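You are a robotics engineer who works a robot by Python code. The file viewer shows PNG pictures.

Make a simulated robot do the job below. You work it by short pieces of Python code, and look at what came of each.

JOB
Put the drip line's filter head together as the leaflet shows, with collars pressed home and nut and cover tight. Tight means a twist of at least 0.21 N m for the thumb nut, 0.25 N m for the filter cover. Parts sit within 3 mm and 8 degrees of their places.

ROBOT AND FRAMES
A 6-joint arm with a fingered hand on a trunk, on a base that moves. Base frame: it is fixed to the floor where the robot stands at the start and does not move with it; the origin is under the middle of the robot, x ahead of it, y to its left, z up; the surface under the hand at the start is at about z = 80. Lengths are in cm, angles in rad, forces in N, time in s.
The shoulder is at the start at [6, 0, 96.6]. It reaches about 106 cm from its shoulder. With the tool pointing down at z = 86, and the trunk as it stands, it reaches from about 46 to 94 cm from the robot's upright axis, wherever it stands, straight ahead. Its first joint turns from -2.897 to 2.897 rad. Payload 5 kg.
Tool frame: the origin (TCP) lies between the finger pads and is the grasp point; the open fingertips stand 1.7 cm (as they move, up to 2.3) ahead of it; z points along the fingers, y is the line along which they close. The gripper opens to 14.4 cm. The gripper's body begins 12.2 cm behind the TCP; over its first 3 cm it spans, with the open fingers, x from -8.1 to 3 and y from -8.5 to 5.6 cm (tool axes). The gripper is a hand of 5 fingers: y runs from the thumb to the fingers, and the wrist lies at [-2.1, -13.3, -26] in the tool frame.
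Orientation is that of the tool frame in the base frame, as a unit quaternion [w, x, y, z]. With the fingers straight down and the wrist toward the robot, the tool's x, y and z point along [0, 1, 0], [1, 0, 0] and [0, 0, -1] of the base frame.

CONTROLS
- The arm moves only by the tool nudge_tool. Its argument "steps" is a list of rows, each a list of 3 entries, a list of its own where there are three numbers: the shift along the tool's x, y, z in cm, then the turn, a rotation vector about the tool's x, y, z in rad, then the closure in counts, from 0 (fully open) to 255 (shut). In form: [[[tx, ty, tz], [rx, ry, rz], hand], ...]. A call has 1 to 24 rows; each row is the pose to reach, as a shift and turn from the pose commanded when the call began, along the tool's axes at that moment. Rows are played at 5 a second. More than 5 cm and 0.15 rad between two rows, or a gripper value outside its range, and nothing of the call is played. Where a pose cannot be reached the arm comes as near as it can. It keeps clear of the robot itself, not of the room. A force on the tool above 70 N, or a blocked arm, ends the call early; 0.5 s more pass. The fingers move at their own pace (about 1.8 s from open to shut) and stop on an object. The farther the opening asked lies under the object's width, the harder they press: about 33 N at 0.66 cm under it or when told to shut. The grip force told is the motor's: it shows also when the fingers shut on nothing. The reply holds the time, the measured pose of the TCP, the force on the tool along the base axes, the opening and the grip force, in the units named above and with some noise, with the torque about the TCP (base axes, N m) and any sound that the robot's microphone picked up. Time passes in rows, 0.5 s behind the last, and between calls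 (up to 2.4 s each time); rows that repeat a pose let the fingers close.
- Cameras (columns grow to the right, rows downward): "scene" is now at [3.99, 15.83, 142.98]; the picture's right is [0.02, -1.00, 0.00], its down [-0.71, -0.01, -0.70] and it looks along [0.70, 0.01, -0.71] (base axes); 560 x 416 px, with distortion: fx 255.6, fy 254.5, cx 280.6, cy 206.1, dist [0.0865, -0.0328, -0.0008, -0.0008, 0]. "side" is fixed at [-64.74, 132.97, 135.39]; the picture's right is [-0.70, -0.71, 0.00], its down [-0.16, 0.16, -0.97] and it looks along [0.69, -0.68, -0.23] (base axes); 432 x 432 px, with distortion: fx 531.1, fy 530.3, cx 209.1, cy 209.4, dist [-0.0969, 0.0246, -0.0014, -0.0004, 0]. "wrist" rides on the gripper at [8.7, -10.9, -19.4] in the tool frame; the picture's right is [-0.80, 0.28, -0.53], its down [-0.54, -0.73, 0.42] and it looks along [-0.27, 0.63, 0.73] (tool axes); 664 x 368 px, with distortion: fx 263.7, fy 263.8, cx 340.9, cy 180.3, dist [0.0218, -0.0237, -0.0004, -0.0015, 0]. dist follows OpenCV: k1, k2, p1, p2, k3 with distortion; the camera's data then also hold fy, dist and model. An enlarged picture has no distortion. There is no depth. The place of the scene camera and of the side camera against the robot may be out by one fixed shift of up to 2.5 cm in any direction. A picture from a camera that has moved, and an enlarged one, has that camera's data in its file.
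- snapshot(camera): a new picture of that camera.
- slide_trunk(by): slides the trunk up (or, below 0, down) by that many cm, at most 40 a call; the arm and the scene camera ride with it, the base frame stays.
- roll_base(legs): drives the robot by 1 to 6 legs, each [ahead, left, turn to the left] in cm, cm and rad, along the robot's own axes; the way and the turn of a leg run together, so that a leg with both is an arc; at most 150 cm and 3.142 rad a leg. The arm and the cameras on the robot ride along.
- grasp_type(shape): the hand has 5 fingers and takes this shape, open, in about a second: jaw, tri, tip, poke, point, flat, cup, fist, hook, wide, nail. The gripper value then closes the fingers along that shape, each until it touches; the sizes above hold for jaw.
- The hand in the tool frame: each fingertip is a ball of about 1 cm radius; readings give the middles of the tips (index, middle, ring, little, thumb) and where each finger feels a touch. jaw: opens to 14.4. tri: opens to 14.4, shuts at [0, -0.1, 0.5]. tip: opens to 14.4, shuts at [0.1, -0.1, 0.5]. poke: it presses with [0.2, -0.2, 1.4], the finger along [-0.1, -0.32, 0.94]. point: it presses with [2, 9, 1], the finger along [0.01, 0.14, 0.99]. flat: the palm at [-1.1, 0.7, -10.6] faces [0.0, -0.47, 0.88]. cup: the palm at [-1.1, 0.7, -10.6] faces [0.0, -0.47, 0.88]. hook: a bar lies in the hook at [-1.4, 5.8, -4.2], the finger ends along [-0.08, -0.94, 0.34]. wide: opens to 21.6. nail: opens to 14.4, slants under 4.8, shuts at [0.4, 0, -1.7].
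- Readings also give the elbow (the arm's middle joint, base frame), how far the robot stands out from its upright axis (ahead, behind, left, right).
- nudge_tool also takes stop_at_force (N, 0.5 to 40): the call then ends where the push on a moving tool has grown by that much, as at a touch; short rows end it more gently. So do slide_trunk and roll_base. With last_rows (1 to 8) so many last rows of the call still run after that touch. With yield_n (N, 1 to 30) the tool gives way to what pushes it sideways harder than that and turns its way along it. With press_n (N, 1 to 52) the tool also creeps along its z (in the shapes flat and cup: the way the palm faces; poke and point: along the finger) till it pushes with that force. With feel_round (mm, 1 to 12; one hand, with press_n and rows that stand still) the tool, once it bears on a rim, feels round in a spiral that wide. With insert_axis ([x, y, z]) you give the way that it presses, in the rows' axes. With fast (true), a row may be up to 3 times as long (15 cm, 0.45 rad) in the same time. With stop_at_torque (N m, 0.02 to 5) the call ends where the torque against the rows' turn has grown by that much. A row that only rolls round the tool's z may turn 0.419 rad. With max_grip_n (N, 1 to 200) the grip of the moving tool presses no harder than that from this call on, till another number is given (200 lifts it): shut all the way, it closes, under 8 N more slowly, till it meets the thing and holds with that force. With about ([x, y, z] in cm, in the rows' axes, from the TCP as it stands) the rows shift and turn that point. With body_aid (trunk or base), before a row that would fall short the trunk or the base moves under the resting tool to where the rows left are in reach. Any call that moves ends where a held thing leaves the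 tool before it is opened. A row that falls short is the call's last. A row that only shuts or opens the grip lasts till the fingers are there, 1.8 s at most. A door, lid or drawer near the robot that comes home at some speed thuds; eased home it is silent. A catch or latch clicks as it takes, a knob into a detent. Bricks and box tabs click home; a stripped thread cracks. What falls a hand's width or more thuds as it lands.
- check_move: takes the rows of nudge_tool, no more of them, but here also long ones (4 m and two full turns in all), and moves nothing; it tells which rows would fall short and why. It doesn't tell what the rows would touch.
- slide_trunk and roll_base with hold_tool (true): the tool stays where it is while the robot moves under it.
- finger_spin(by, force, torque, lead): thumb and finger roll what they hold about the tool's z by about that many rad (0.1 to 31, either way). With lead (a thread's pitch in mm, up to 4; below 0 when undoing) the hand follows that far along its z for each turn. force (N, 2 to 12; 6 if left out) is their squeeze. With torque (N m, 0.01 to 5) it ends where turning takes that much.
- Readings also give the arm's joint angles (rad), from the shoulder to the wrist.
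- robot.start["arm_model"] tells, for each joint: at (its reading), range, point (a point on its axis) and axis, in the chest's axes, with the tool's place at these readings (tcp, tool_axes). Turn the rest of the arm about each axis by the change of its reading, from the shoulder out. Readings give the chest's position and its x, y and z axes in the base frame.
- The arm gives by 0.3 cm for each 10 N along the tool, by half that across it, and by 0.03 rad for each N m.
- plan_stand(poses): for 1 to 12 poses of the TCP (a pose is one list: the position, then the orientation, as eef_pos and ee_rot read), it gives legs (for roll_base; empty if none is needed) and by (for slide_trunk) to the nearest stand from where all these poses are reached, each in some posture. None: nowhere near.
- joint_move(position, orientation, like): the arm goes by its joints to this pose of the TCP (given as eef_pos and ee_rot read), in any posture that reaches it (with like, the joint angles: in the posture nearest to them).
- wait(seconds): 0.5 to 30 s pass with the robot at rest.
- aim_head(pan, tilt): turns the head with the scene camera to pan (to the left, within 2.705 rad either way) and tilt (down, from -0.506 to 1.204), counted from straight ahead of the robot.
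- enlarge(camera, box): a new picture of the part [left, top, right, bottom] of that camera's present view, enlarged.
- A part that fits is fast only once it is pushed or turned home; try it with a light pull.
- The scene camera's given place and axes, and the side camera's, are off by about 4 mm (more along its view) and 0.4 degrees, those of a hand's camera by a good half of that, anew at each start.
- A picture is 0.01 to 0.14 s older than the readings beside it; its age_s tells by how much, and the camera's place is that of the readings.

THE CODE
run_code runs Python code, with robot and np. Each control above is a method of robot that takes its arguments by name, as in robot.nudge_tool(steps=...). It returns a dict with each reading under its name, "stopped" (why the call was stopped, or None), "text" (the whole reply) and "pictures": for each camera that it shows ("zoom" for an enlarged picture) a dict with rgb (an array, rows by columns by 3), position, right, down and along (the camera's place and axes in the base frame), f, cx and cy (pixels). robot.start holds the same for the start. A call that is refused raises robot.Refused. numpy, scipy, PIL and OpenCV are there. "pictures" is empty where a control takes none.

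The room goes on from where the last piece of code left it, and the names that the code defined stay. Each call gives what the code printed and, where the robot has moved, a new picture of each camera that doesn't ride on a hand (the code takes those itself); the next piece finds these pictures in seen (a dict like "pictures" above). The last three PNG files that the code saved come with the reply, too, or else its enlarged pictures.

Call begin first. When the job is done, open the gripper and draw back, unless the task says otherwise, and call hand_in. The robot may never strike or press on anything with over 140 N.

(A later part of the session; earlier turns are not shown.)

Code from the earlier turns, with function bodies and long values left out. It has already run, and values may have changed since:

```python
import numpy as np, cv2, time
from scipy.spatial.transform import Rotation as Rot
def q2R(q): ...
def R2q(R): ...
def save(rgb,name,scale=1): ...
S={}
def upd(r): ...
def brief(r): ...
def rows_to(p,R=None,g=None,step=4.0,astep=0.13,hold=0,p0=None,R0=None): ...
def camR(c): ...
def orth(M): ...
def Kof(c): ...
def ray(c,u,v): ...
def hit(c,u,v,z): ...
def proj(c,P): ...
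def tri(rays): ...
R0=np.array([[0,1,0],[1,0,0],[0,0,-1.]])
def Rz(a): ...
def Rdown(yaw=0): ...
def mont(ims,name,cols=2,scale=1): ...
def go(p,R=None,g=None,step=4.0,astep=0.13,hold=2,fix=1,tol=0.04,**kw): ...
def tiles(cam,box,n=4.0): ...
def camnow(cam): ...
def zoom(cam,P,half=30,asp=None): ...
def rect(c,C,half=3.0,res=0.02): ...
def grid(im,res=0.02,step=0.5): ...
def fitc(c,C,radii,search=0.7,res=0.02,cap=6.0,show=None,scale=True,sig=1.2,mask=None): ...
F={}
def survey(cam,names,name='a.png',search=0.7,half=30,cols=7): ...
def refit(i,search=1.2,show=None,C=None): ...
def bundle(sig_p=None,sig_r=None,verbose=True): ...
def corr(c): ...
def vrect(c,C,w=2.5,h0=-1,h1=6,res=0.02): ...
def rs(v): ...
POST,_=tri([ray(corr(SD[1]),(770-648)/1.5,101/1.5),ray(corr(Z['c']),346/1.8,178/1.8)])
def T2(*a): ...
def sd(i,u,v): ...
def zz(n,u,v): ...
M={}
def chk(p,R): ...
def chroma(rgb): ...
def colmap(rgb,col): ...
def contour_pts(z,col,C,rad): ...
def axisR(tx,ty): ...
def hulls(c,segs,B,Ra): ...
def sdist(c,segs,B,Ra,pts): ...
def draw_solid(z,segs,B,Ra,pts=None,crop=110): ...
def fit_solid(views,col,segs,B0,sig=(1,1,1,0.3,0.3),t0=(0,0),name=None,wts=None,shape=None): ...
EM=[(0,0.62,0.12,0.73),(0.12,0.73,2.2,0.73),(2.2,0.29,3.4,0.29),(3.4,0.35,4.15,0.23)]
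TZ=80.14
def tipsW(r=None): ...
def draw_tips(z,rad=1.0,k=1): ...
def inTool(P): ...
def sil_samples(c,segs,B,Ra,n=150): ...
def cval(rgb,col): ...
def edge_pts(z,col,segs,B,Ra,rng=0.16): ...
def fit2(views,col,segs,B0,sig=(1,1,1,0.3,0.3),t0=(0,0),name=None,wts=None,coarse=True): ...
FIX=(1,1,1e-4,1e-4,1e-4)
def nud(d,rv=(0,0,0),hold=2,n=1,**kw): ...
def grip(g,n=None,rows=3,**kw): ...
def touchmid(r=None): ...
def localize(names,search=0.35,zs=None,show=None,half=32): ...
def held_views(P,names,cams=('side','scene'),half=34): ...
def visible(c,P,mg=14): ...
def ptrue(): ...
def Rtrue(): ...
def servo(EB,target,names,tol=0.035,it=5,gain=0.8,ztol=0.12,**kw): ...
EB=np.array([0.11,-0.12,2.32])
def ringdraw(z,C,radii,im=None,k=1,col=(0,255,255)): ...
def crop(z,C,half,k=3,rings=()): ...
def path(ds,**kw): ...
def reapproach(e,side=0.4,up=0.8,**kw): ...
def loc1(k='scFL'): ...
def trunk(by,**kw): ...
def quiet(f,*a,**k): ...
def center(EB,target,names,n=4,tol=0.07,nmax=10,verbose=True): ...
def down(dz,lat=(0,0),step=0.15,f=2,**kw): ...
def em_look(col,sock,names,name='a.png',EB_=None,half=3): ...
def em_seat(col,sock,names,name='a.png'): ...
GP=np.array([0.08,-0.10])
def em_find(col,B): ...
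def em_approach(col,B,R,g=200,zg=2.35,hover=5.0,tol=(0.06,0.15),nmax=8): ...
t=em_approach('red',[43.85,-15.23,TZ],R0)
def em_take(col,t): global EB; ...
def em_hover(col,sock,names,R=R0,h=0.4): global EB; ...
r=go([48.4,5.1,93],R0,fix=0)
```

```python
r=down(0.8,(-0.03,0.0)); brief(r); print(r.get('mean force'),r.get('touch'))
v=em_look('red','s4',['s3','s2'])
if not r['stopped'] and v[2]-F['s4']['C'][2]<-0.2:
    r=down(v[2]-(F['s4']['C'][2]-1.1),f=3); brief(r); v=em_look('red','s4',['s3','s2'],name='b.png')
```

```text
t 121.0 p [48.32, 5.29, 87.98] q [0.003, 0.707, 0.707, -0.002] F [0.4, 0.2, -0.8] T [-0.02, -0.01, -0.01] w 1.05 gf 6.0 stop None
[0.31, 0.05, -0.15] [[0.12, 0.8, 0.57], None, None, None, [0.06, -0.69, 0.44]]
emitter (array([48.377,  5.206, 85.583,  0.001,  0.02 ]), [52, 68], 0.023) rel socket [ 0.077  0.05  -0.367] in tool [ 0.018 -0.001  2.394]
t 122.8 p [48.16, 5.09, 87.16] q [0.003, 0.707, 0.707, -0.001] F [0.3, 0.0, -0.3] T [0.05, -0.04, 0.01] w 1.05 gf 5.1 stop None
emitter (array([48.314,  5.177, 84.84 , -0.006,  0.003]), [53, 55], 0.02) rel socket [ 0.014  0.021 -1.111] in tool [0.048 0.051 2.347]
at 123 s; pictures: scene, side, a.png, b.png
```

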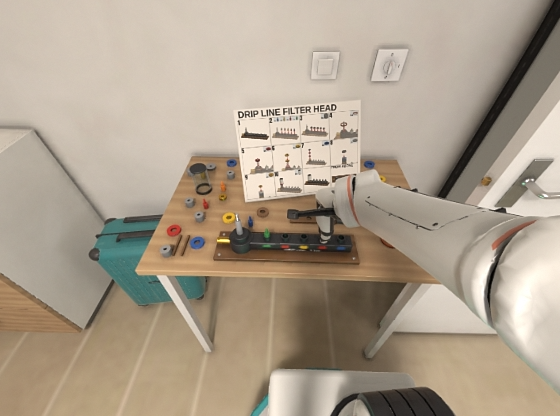

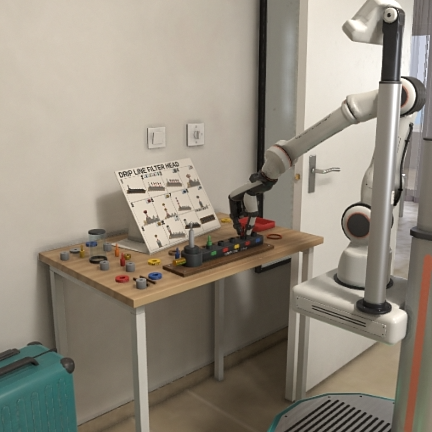

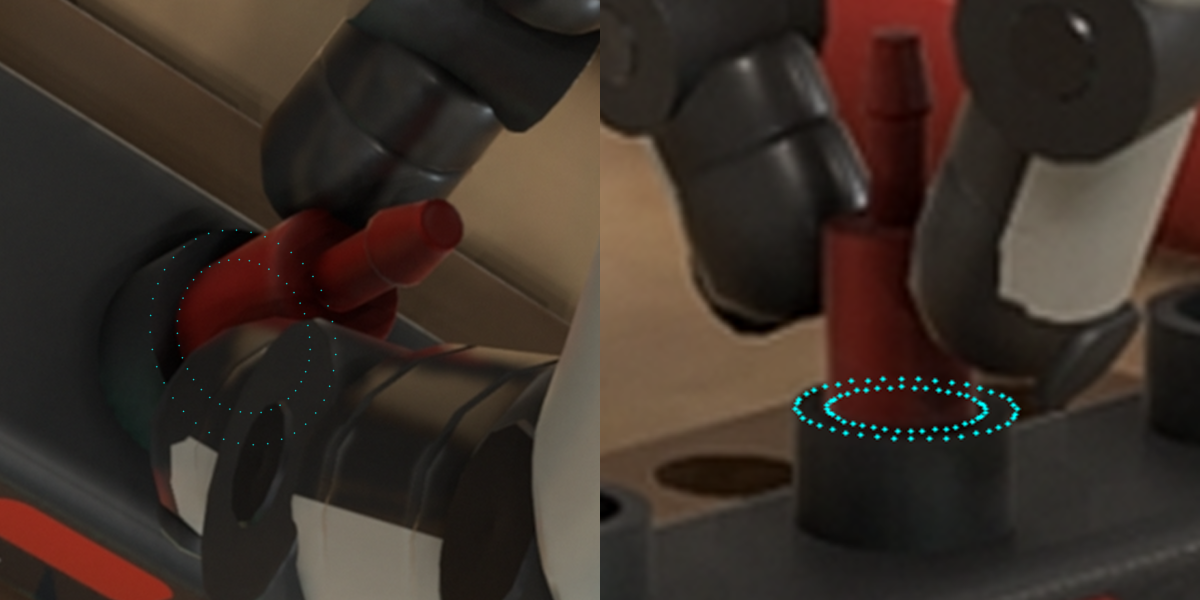

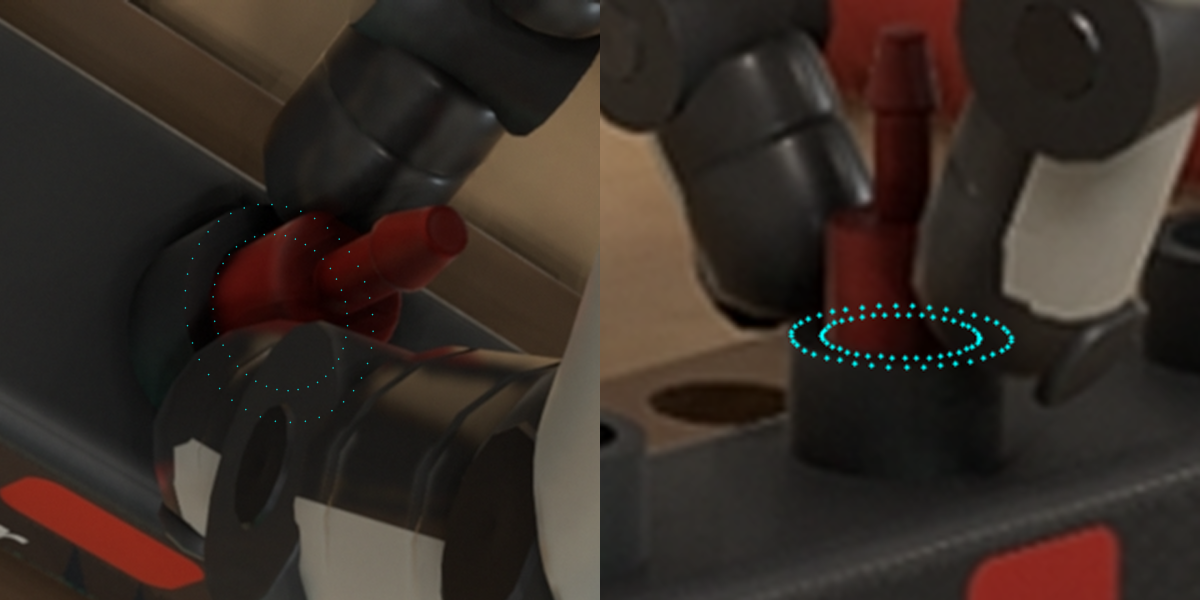

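```python
r=grip(200,rows=3); r=nud([0,0,5],n=5)
em_seat('red','s4',['s3','s2'],name='a.png')
r=go([50,0,100],R0,fix=0)
HP=np.array([54,16,108.])
sdn=camnow('side'); uv=proj(corr(sdn),HP+[-3,0,12])[0]; BOX=[float(uv[0]-75),float(uv[1]-70),float(uv[0]+75),float(uv[1]+80)]
def sidebox():
    z=robot.enlarge(camera='side',box=BOX)['pictures']['zoom']; z['cam']='side'; z['tp']=S['p'].copy(); z['tR']=S['R'].copy(); return z
r=go([45,-35,100],Rdown(-0.3),fix=0) if False else r
HV={200:[],140:[]}
for yaw in (-1.5,-1.1,-0.75,-0.4,0,0.4,0.8,1.2,1.6):
    for g in ((200,140) if len(HV[200])%2==0 else (140,200)):
        r=go(HP,Rdown(yaw),g=g,fix=0,hold=3)
        if r['stopped'] or np.linalg.norm(S['p']-HP)>0.6: print(r['text'])
        HV[g].append(sidebox())
mont(HV[200],'b.png',5,0.7); mont(HV[140],'c.png',5,0.7)
```

```text
emitter (array([48.259,  5.102, 84.767, -0.001,  0.007]), [57, 80, 33], 0.018) rel socket [-0.041 -0.054 -1.184]
at 153 s; pictures: scene, side, a.png, b.png, c.png
```

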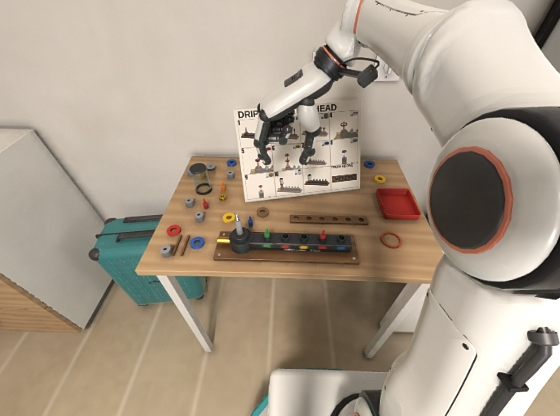

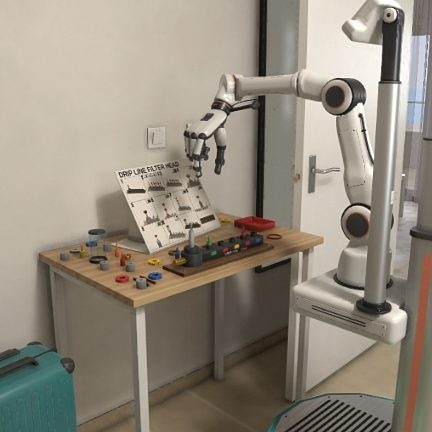

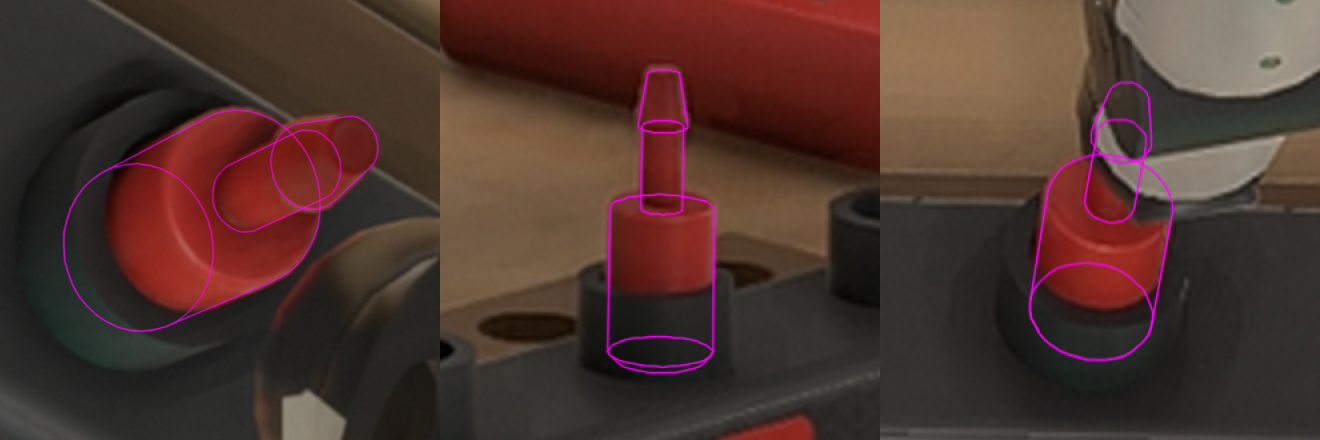

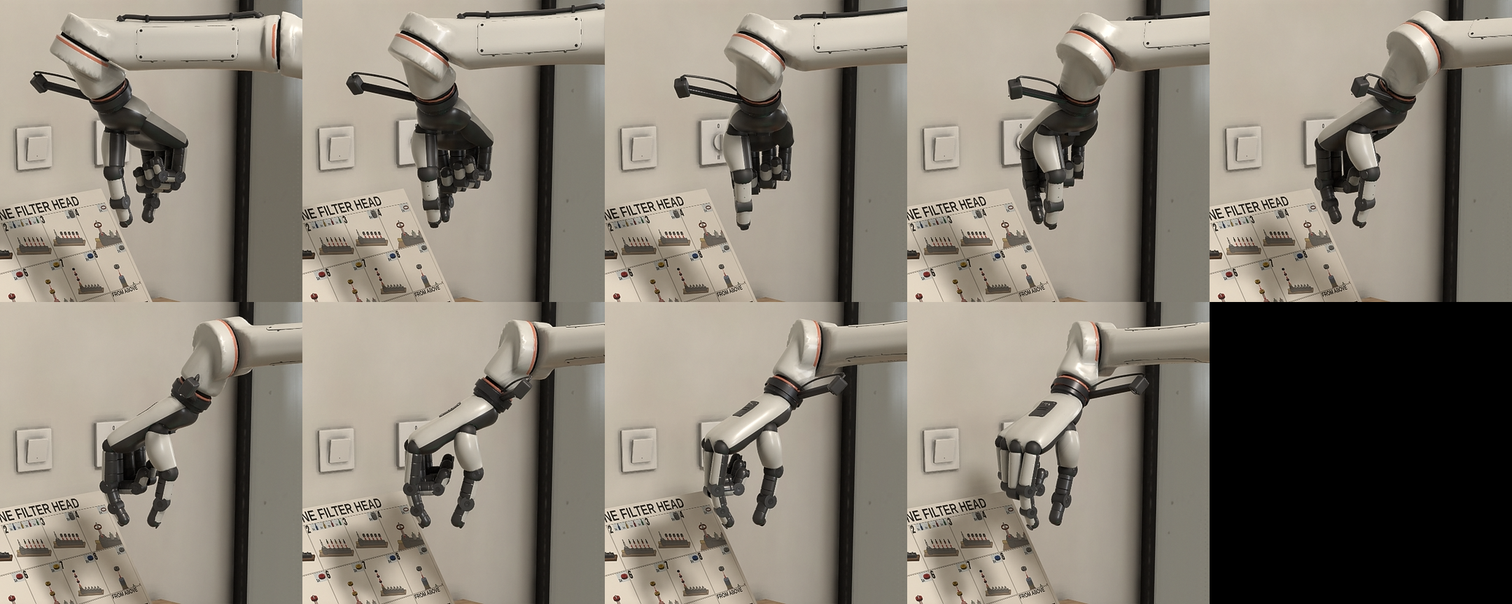

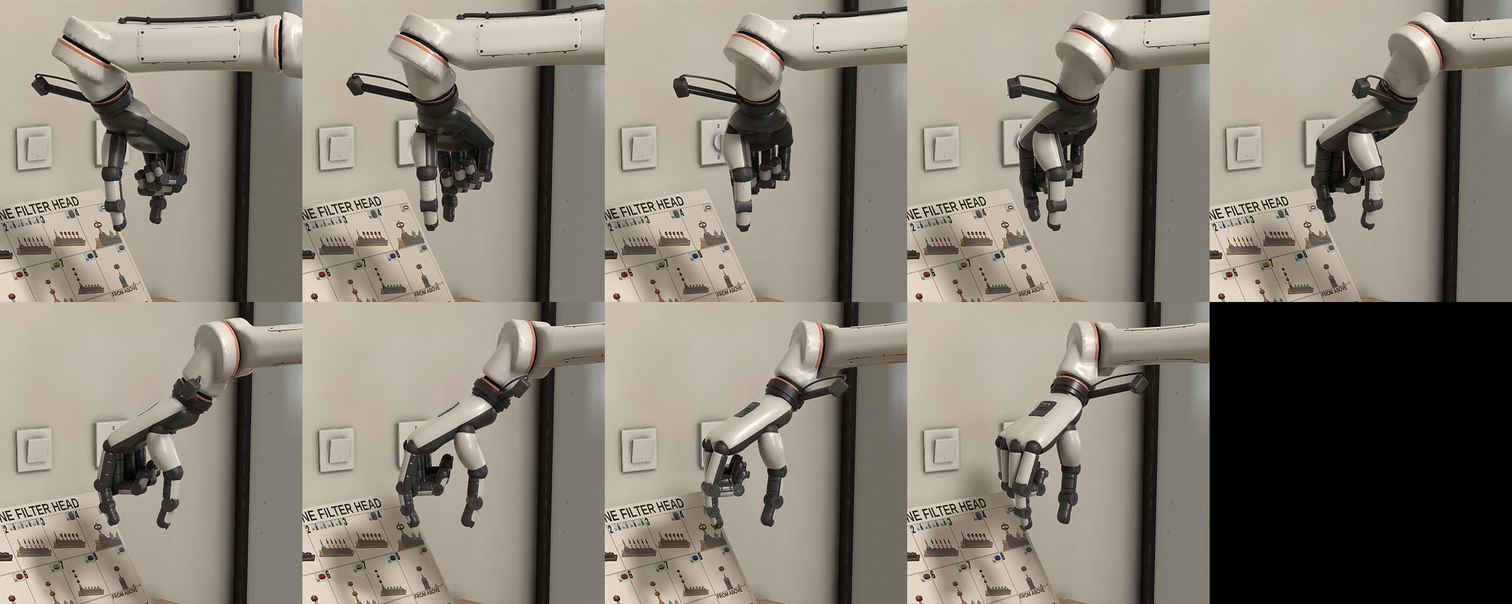

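```python
def toolplane(z,axis,off,a0,a1,b0=-34,b1=3,res=0.04):
    a=np.arange(a0,a1,res); b=np.arange(b0,b1,res); A,B=np.meshgrid(a,b)
    T=np.stack([A,np.full_like(A,off),B],-1) if axis=='x' else np.stack([np.full_like(A,off),A,B],-1)
    uv=proj(corr(z),T.reshape(-1,3)@z['tR'].T+z['tp']).reshape(*A.shape,2).astype(np.float32)
    im=cv2.remap(z['rgb'],uv[...,0],uv[...,1],cv2.INTER_CUBIC); im=np.clip(255*(im/255.)**0.7,0,255).astype(np.uint8)
    for bb in range(int(b0)+1,int(b1)):
        y=int((bb-b0)/res)
        for aa in range(int(a0)+1,int(a1)):
            x_=int((aa-a0)/res); im[y-1:y+1,x_-1:x_+1]=(255,0,255) if aa%5==0 or bb%5==0 else (0,255,255)
        if bb%5==0: cv2.putText(im,str(bb),(0,y+4),0,0.45,(255,0,0),1)
    for aa in range(int(a0)+1,int(a1)):
        if aa%5==0: cv2.putText(im,str(aa),(int((aa-a0)/res)-8,im.shape[0]-4),0,0.45,(255,0,0),1)
    return im
mont([toolplane(HV[200][6],'y',0,-20,9),toolplane(HV[140][6],'y',0,-20,9)],'a.png',2)
mont([toolplane(HV[200][2],'x',-4,-11,13),toolplane(HV[200][2],'x',4,-11,13)],'b.png',2)
```

```text
at 153 s; pictures: a.png, b.png
```

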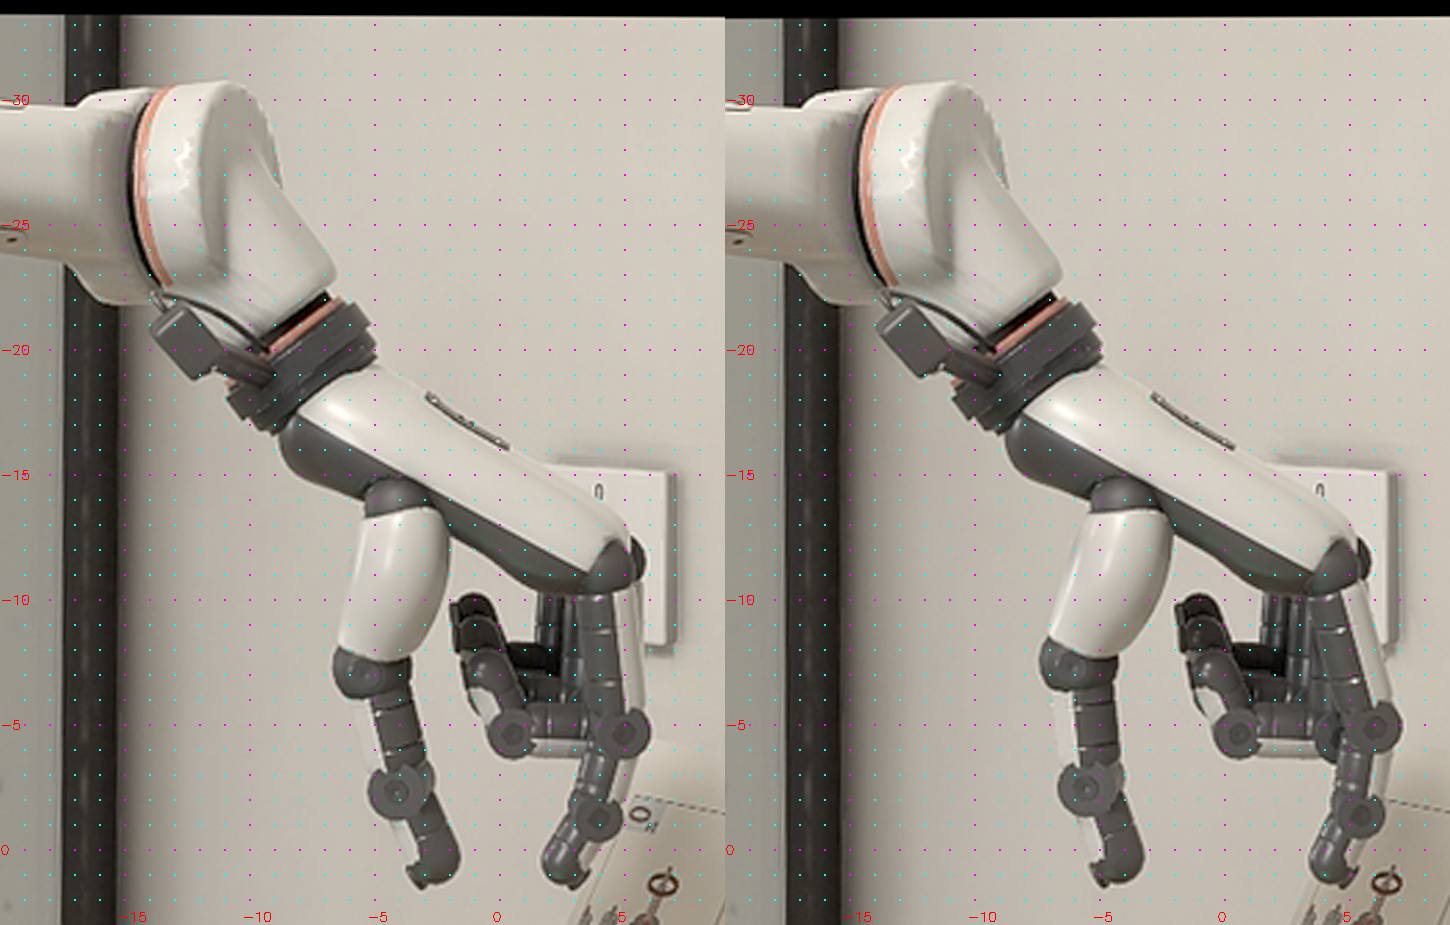

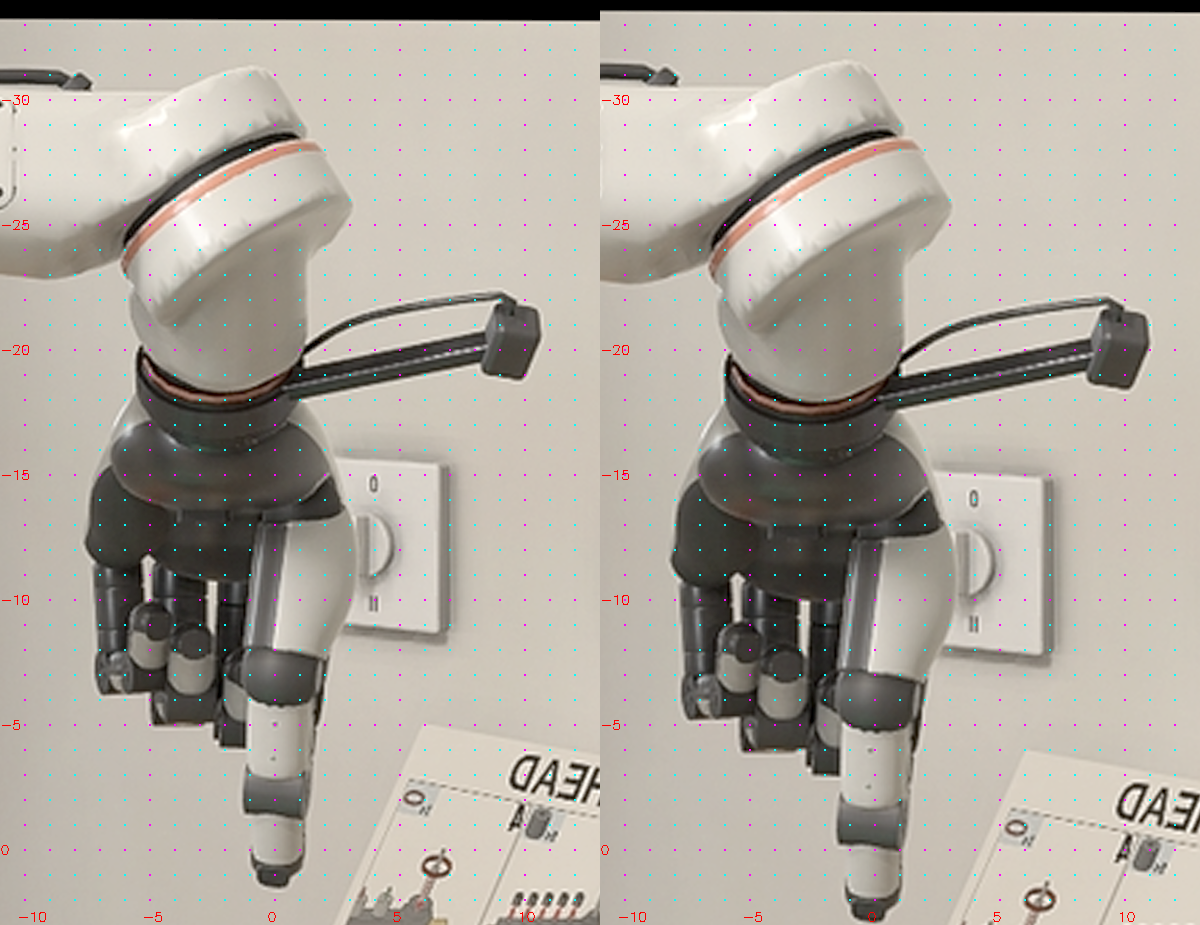

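```python
def hand_spheres(w=3.0,shape='tip'):
    u=(w-3.0)/3.3
    ch=[[(0,-2.7-1.6*u,0.4,1.15),(0.1,-4.0-1.4*u,-2.5,1.45),(0.4,-5.1-0.7*u,-7,1.65),(1.2,-4.2-0.3*u,-11,2.3),(1,-3.8,-14,1.9)],
        [(0.07,2.5+1.7*u,0.6,1.0),(0.3,3.9+1.4*u,-1.4,1.25),(0.6,5+u,-4.8,1.3),(1.2,4.6,-11.5,1.3)],
        [(-3.8,4.3,-11.5,1.3),(-3.9,4,-5,1.2),(-3.7,0.3,-5.6,1.2),(-3.5,-1,-7.8,1)],
        [(-6.6,3,-12,1.3),(-6.7,2.8,-6.4,1.2),(-5.7,-0.3,-7,1.2),(-5.2,-1.2,-8.75,1)],
        [(-2.1,-8,-19,3.7),(-2.1,-13.3,-26,5.6)],[(9,-11.3,-20,1.9),(8,-11,-20,1),(0,-9,-19,0.9)]]
    if shape=='tip': ch.append([(-1.3,4.8,-11.5,1.3),(-1.3,4.6,-4.6,1.2),(-1.3,0.6,-4.7,1.2),(-1.25,-0.5,-6.6,1)])
    else: ch.append([(-1.3,2.5+1.7*u,0.6,1.0),(-1.3,3.9+1.4*u,-1.4,1.25),(-1.3,5+u,-4.8,1.3),(-1.3,4.8,-11.5,1.3)]); ch[1]=[(1.0,)+c[1:] for c in ch[1]]
    for x_ in (0.8,-1.5,-3.8,-5.8): ch.append([(x_,3.5,-12.4,2.0),(x_*0.75-0.5,-6,-16.5,2.4)])
    out=[]
    for c in ch:
        c=np.array(c,float)
        for a,b in zip(c[:-1],c[1:]):
            n=int(np.linalg.norm(a[:3]-b[:3])/0.5)+1; out+=[a+(b-a)*i/n for i in range(n+1)]
    return np.array(out)
CY={}
def setcy(k,p,r_,top): CY[k]=(p[0],p[1],r_,top)
setcy('rod',POST,0.42,94.75);setcy('post',POST,0.8,92.1);setcy('neck',POST,2.35,86.85);setcy('shoulder',POST,3.3,85.2)
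for k in ('s1','s2','s3','s4','s5'): setcy(k,F[k]['C'],1.45,87.1); setcy(k+'e',F[k]['C'],0.4,89)
setcy('cover',M['coverBot'],2.95,90.25); M['emY']=np.array([81.03,47.41,84.3]); M['colFarL']=np.array([83.4,52.4,82.38])
for k in ('emB','emR1','emO','emY'): setcy(k,M[k],0.75,82.4); setcy(k+'_t',M[k],0.4,84.35)
setcy('nut',M['nut'],1.45,81.55); setcy('colFarL',M['colFarL'],1.5,82.4)
for k in ('colMid','colMidL','colNear','colFarR'): setcy(k,F[k]['C'],1.5,82.4)
for k in ('yel1','red','blue1','brown','blueFarL','blueR','yelR','plate'): setcy(k,F[k]['C'],2.05,81)
def quadpts(a,b,c,d,n=60):
    u,v=np.meshgrid(np.linspace(0,1,n),np.linspace(0,1,n)); u=u.reshape(-1,1);v=v.reshape(-1,1)
    return (1-v)*((1-u)*np.array(a)+u*np.array(b))+v*((1-u)*np.array(c)+u*np.array(d))
from scipy.spatial import cKDTree
LEAF=cKDTree(np.vstack([quadpts([67.7,29.6,80.2],[75.4,-11.75,80.2],[82.3,32.1,106.8],[89.7,-8.7,106.8],100),quadpts([82.3,32.1,80.2],[89.7,-8.7,80.2],[82.3,32.1,106.8],[89.7,-8.7,106.8],60)]))
TRAY=cKDTree(np.vstack([quadpts([60.8,-16.3,z_],[60.8,-29,z_],[74,-16.3,z_],[74,-29,z_],30) for z_ in (81,82.7)]))
WALLX=96.0
def clearance(p,R,w=3.0,shape='tip',skip=(),top=3):
    H=hand_spheres(w,shape); P=H[:,:3]@R.T+np.array(p); r_=H[:,3]; out={}
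    for k,(x_,y_,rc,tp) in CY.items():
        if k in skip or k.split('_')[0] in skip: continue
        dr=np.hypot(P[:,0]-x_,P[:,1]-y_)-rc; dz=P[:,2]-tp
        d=np.where((dr>0)&(dz>0),np.hypot(dr,dz),np.maximum(dr,dz))-r_; out[k]=d.min()
    out['leaf']=(LEAF.query(P)[0]-r_).min(); out['tray']=(TRAY.query(P)[0]-r_).min(); out['wall']=(WALLX+(P[:,1]-55)*0.014-P[:,0]-r_).min()
    q=np.maximum(np.abs(P-[48.4,11.5,82.4])-[2.0,15,2.35],0); out['mani']=(np.linalg.norm(q,axis=1)-r_).min()
    q=np.maximum(np.abs(P-[48.4,15.3,80.7])-[5.1,20.8,0.7],0); out['board']=(np.linalg.norm(q,axis=1)-r_).min()
    return [(k,round(float(v),1)) for k,v in sorted(out.items(),key=lambda a:a[1])[:top]]
sc=camnow('scene'); sdn=camnow('side')
zw1=zoom('scene',[96,-2,113],36); zw2=zoom('side',[96,-2,113],36); mont([zw1,zw2],'a.png',2,1.4)
for k,zg in (('emB',82.5),('emR1',82.5),('emY',82.5)):
    for yaw in np.arange(-1.5,1.6,0.5): print(k,round(yaw,1),clearance([*M[k][:2],zg],Rdown(yaw),3.2,skip=(k,)))
```

```text
emB -1.5 [('post', 1.3), ('rod', 1.4), ('s1', 1.4)]
emB -1.0 [('board', 1.1), ('brown', 1.2), ('rod', 1.6)]
emB -0.5 [('shoulder', 0.2), ('board', 0.3), ('neck', 0.8)]
emB 0.0 [('shoulder', -0.2), ('board', -0.0), ('neck', 0.3)]
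emB 0.5 [('board', 0.3), ('shoulder', 1.2), ('mani', 1.7)]
emB 1.0 [('board', 1.1), ('yel1', 2.1), ('mani', 3.0)]
emB 1.5 [('yel1', 2.3), ('board', 2.4), ('brown', 2.6)]
emR1 -1.5 [('colMidL', 0.4), ('nut', 2.0), ('colMid', 2.8)]
emR1 -1.0 [('nut', 1.2), ('colMid', 1.3), ('colMidL', 1.6)]
emR1 -0.5 [('colMid', -0.0), ('nut', 1.5), ('cover', 2.2)]
emR1 0.0 [('colMid', -0.3), ('cover', 0.7), ('nut', 2.8)]
emR1 0.5 [('colMid', 0.8), ('cover', 0.8), ('colMidL', 1.7)]
emR1 1.0 [('cover', 0.0), ('colMidL', 0.3), ('colMid', 2.3)]
emR1 1.5 [('cover', -1.6), ('colMidL', 0.2), ('nut', 2.5)]
emY -1.5 [('cover', -2.5), ('colFarL', 0.5), ('plate', 3.4)]
emY -1.0 [('cover', -1.9), ('colFarL', 2.0), ('plate', 2.2)]
emY -0.5 [('cover', 0.2), ('plate', 1.3), ('colFarL', 3.4)]
emY 0.0 [('cover', -1.7), ('plate', 1.4), ('colFarL', 2.3)]
emY 0.5 [('cover', -2.4), ('colFarL', 0.7), ('plate', 2.3)]
emY 1.0 [('cover', -0.7), ('colFarL', -0.2), ('leaf', 1.6)]
emY 1.5 [('leaf', -3.1), ('colFarL', 0.3), ('cover', 1.5)]
at 153 s; pictures: a.png
```

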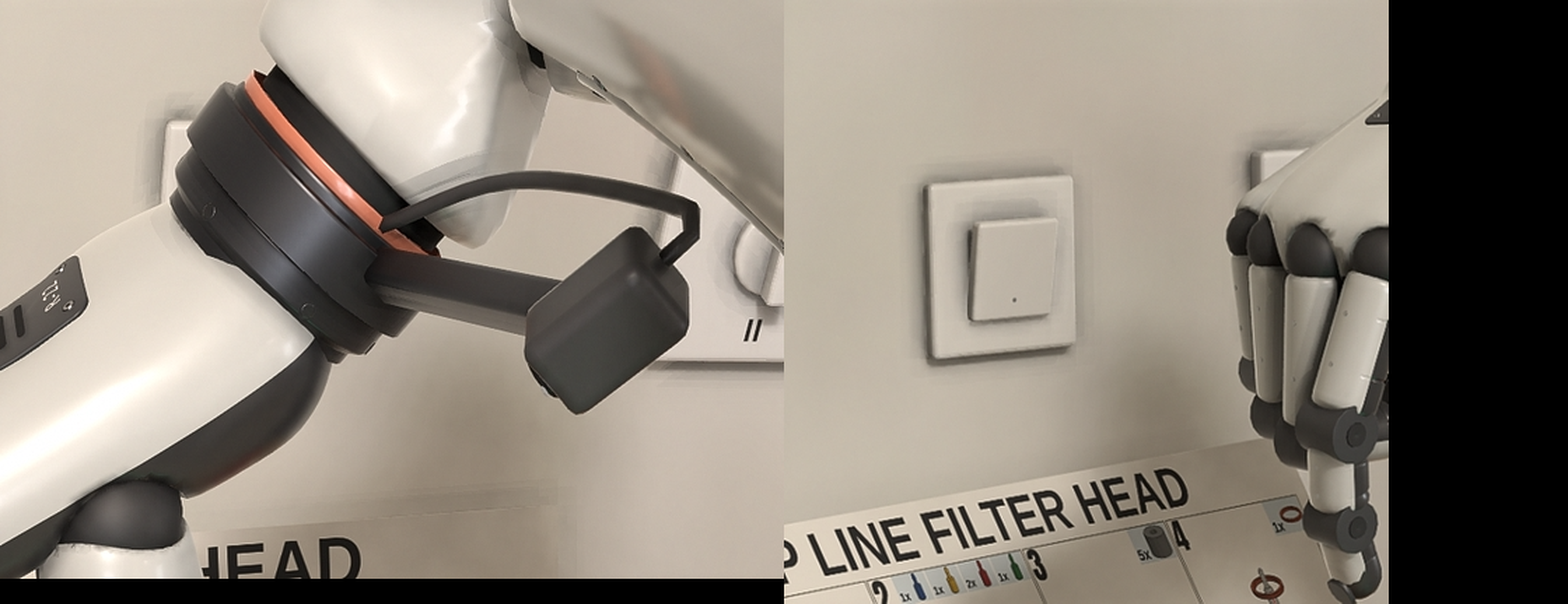

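```python
print(clearance([*M['emB'][:2],82.5],Rdown(1.25),3.3,skip=('emB',)))
print([clearance([*M['emB'][:2],z_],Rdown(1.25),3.3,skip=('emB',),top=1) for z_ in (85,88,92,96,100)])
print(chk([*M['emB'][:2],82.5],Rdown(1.25)))
r=go([57.2,26.5,100],Rdown(1.25),g=200,fix=0)
t=em_approach('blue',[*M['emB'][:2],TZ],Rdown(1.25)); brief(S['r']); print(S['r']['joint angles'])
```

```text
[('board', 1.7), ('yel1', 2.0), ('brown', 3.3)]
[[('board', 3.1)], [('shoulder', 4.8)], [('post', 6.8)], [('rod', 7.3)], [('rod', 8.5)]]
every row is in reach
fingertips at the last pose, as now bent (base frame): [[58.6, 30.3, 81.9], [58.2, 25.5, 89.2], [60.3, 24.3, 90.4], [61.8, 23.6, 91.3], [55.9, 22.2, 82.1]]
hover [57.304 26.674 80.14 ] ([52], 0.007)
 in tool [ 0.262 -0.28   2.36 ] ([58], 0.011)
 in tool [ 0.075 -0.045  2.23 ] ([58], 0.008)
t 160.3 p [57.35, 26.62, 82.37] q [0.001, 0.159, 0.987, -0.001] F [0.8, -0.5, -0.1] T [0.02, 0.01, 0.03] w 3.05 gf 0.1 stop None
[-0.264, 0.337, 0.0, 1.866, 0.614, 0.859, -1.794]
at 160 s; pictures: scene, side, a.png
```

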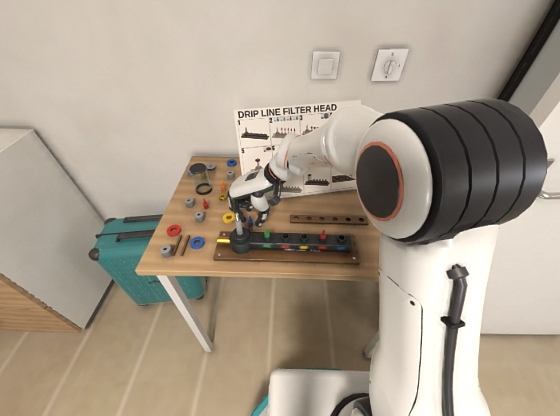

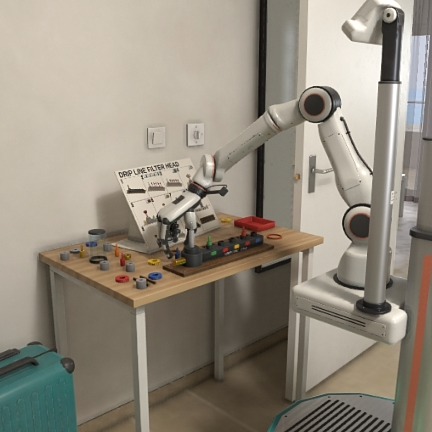

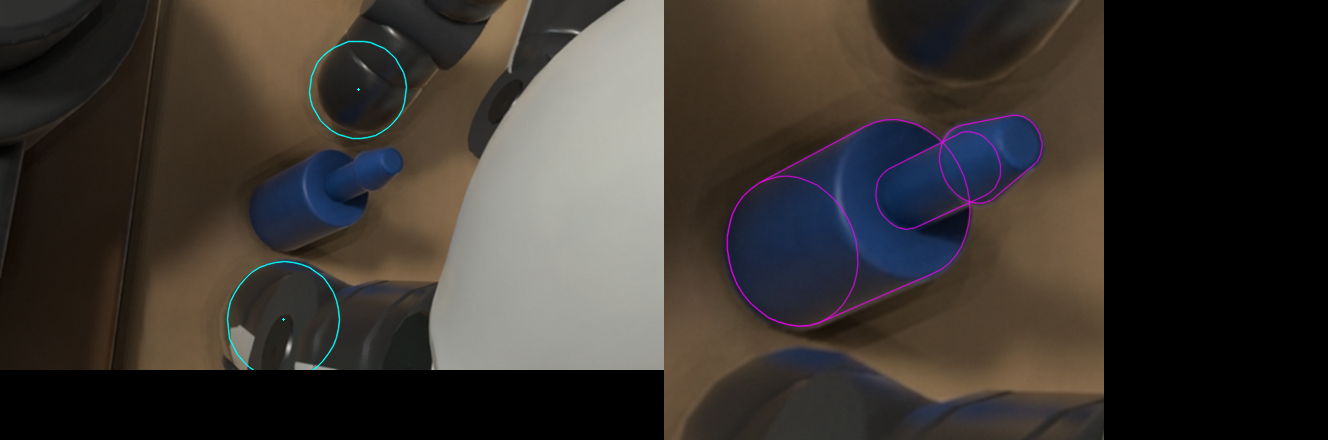

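```python
em_take('blue',t); CY.pop('emB');CY.pop('emB_t')
r=go([57.3,26.6,99],fix=0,step=3,hold=0); r=go([50,0,97],R0,fix=0)
v,d=em_hover('blue','s5',['s3','s2'])
```

```text
grip 1.06 6.4 [[0.04, 0.58, 0.55], None, None, None, [-0.02, -0.75, 0.29]]
[[0.07, 0.55, 0.55], None, None, None, [-0.07, -0.85, 0.39]]
EB [ 0.01  -0.085  2.23 ] -> [-0.049 -0.059  2.237] [ 0.043 -0.005] ([55, 91], 0.011)
 err [ 0.247 -0.176 -1.347] mean-err [ 0.247 -0.176 -1.347]
 err [-0.152 -0.     0.056] mean-err [-0.152 -0.     0.056]
 err [0.037 0.015 0.096] mean-err [0.018 0.007 0.048]
 err [0.058 0.026 0.133] mean-err [0.019 0.009 0.044]
emitter (array([48.23 , -0.063, 86.27 ,  0.004, -0.008]), [49, 91], 0.014) rel socket [ 0.005 -0.02   0.32 ] in tool [-0.024 -0.004  2.181]
at 172 s; pictures: scene, side, a.png
```

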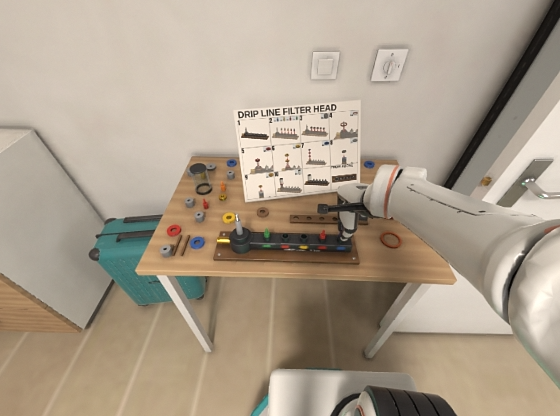

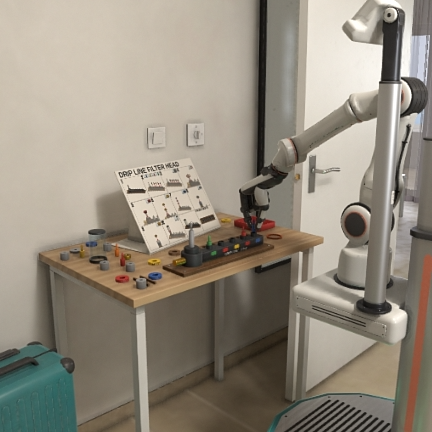

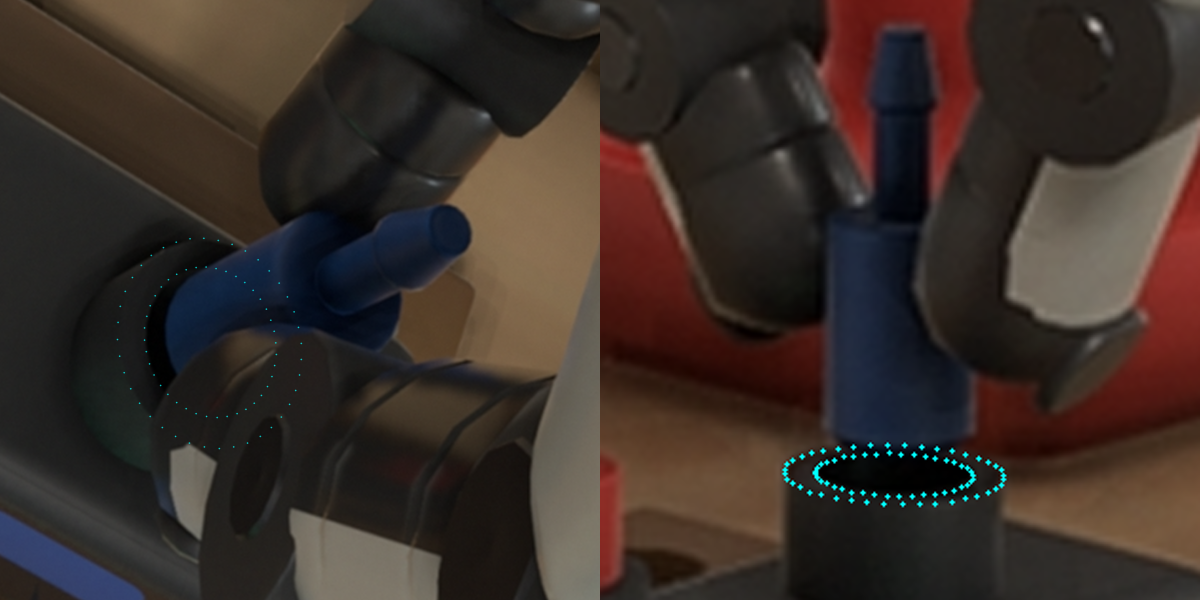

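```python
def em_insert(col,sock,names,v,lat=(0,0)):
    zr=F[sock]['C'][2]
    r=down(v[2]-zr+0.45,lat); brief(r)
    v=em_look(col,sock,names)
    if r['stopped'] or v[2]-zr>-0.15: print('NOT IN'); return False
    r=down(v[2]-(zr-1.0),f=3); brief(r); v=em_look(col,sock,names,name='b.png')
    if v[2]-zr>-0.7: print('NOT DEEP'); return False
    r=grip(200,rows=3); r=nud([0,0,5],n=5); em_seat(col,sock,names,name='c.png'); return True
em_insert('blue','s5',['s3','s2'],v,(0.0,0.0))
```

```text
t 173.4 p [48.25, -0.07, 87.92] q [-0.002, 0.707, 0.707, 0.002] F [0.4, 0.7, -0.1] T [0.02, 0.03, -0.02] w 1.18 gf 5.8 stop None
emitter (array([48.177,  0.075, 85.735, -0.   ,  0.006]), [49, 87], 0.021) rel socket [-0.047  0.118 -0.215] in tool [ 0.209 -0.14   2.19 ]
t 175.0 p [48.44, -0.06, 87.03] q [-0.002, 0.707, 0.707, 0.002] F [-0.3, -0.7, 1.5] T [0.01, 0.05, 0.03] w 1.22 gf 6.0 stop None
emitter (array([48.254,  0.048, 84.826,  0.009,  0.002]), [53, 61], 0.02) rel socket [ 0.03   0.091 -1.124] in tool [ 0.075 -0.149  2.216]
emitter (array([48.251, -0.068, 84.855,  0.01 ,  0.012]), [59, 81, 34], 0.014) rel socket [ 0.027 -0.025 -1.095]
at 179 s; pictures: scene, side, a.png, b.png, c.png
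```

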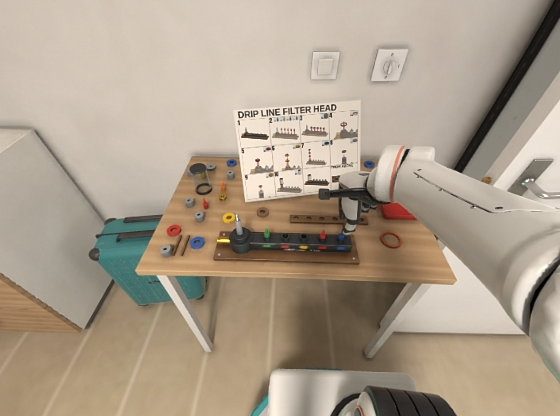

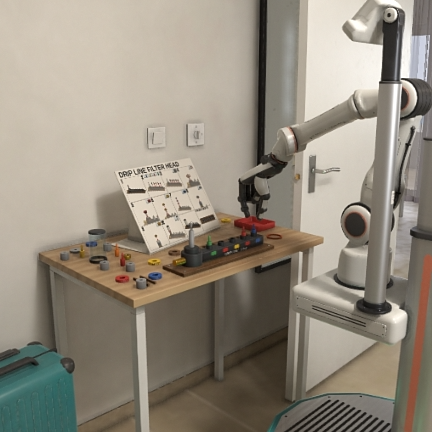

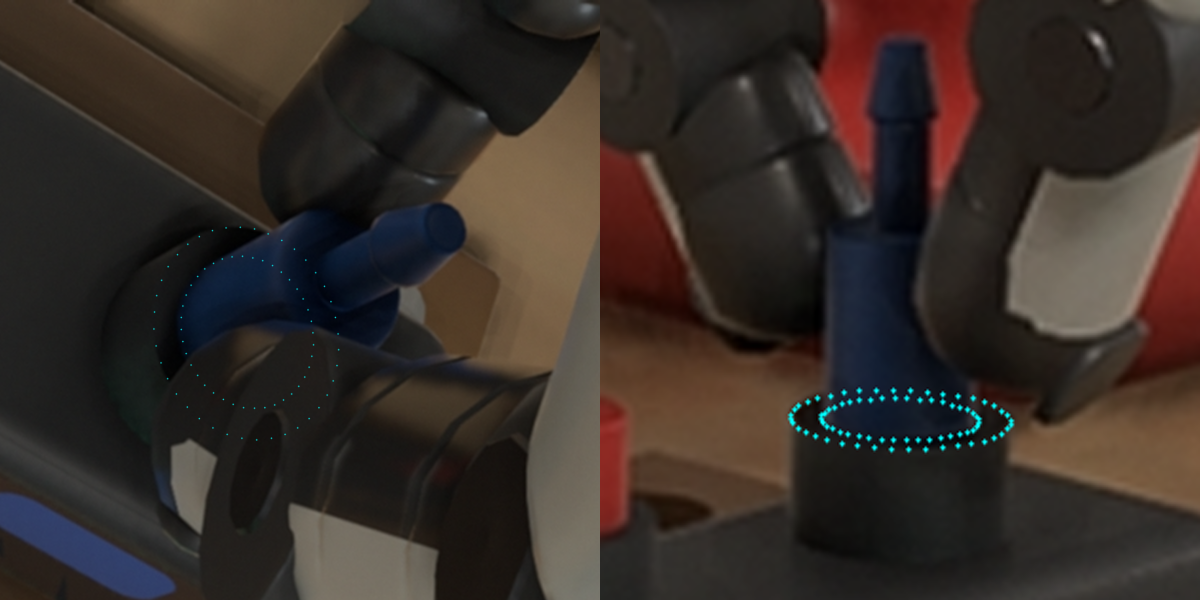

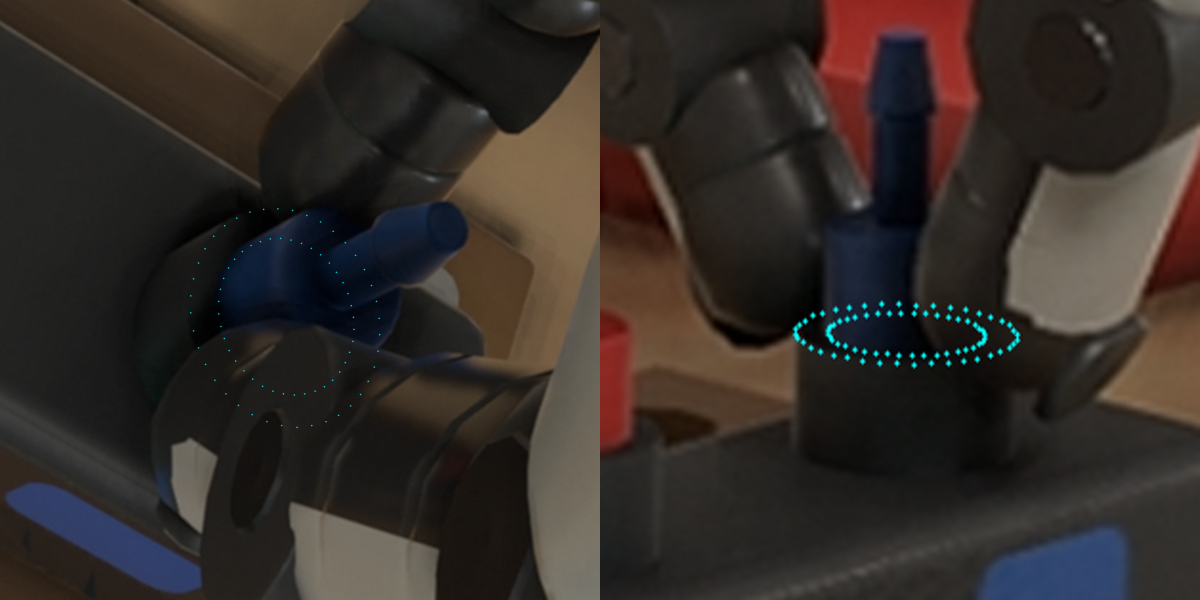

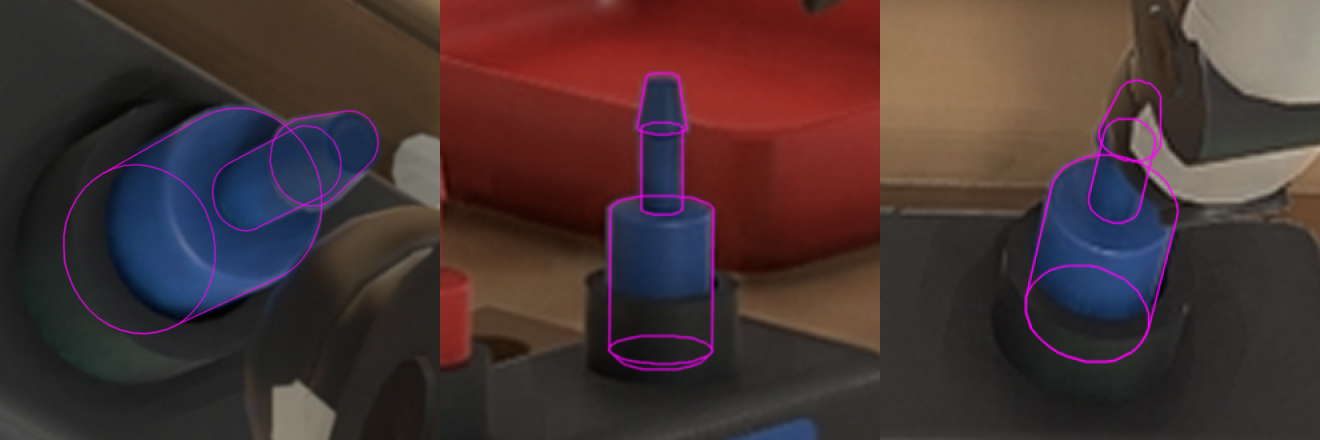

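```python
def lineclear(p0,Ra,p1,Rb,w=3.3,shape='tip',skip=(),n=16):
    rv=Rot.from_matrix(Ra.T@Rb).as_rotvec(); best=('',99)
    for s_ in np.linspace(0,1,n):
        c=clearance(np.array(p0)+(np.array(p1)-np.array(p0))*s_,Ra@Rot.from_rotvec(rv*s_).as_matrix(),w,shape,skip,1)[0]
        if c[1]<best[1]: best=c
    return best
def travel(p,R,z=100,w=3.3,shape='tip',g=None,step=4.0):
    """up, across, and end above p"""
    if S['p'][2]<z-0.3: go([*S['p'][:2],z],fix=0,hold=0,step=3)
    tg_=[p[0],p[1],z]; c=lineclear(S['p'],S['R'],tg_,R,w,shape)
    assert c[1]>1.5,c
    r=go(tg_,R,g=g,fix=0,step=step)
    if np.linalg.norm(S['p']-tg_)>0.6: print('SHORT',r['text'])
    return r
yaw=-0.95; p=[*M['emR1'][:2],82.5]
print(lineclear([*p[:2],100],Rdown(yaw),p,Rdown(yaw),skip=('emR1',)),chk(p,Rdown(yaw)))
r=travel(p,Rdown(yaw),g=205)
t=em_approach('red',[*M['emR1'][:2],TZ],Rdown(yaw),g=205); brief(S['r']); print(S['r']['joint angles'])
```

```text
('nut', 1.1) every row is in reach
fingertips at the last pose, as now bent (base frame): [[66.3, 40.2, 81.7], [63.5, 42.1, 89.0], [61.3, 41.1, 90.1], [59.9, 40.3, 91.1], [63.2, 44.5, 81.9]]
hover [64.873 42.621 80.14 ] ([58], 0.006)
 in tool [ 0.085 -0.032  2.289] ([63], 0.009)
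t 188.3 p [64.87, 42.46, 82.43] q [0.003, 0.953, 0.303, -0.002] F [-0.7, 0.0, 0.1] T [0.04, 0.01, -0.01] w 2.77 gf 0.3 stop None
[-0.812, 0.946, 0.0, 0.878, -1.196, 1.792, 1.316]
at 188 s; pictures: scene, side, a.png
```

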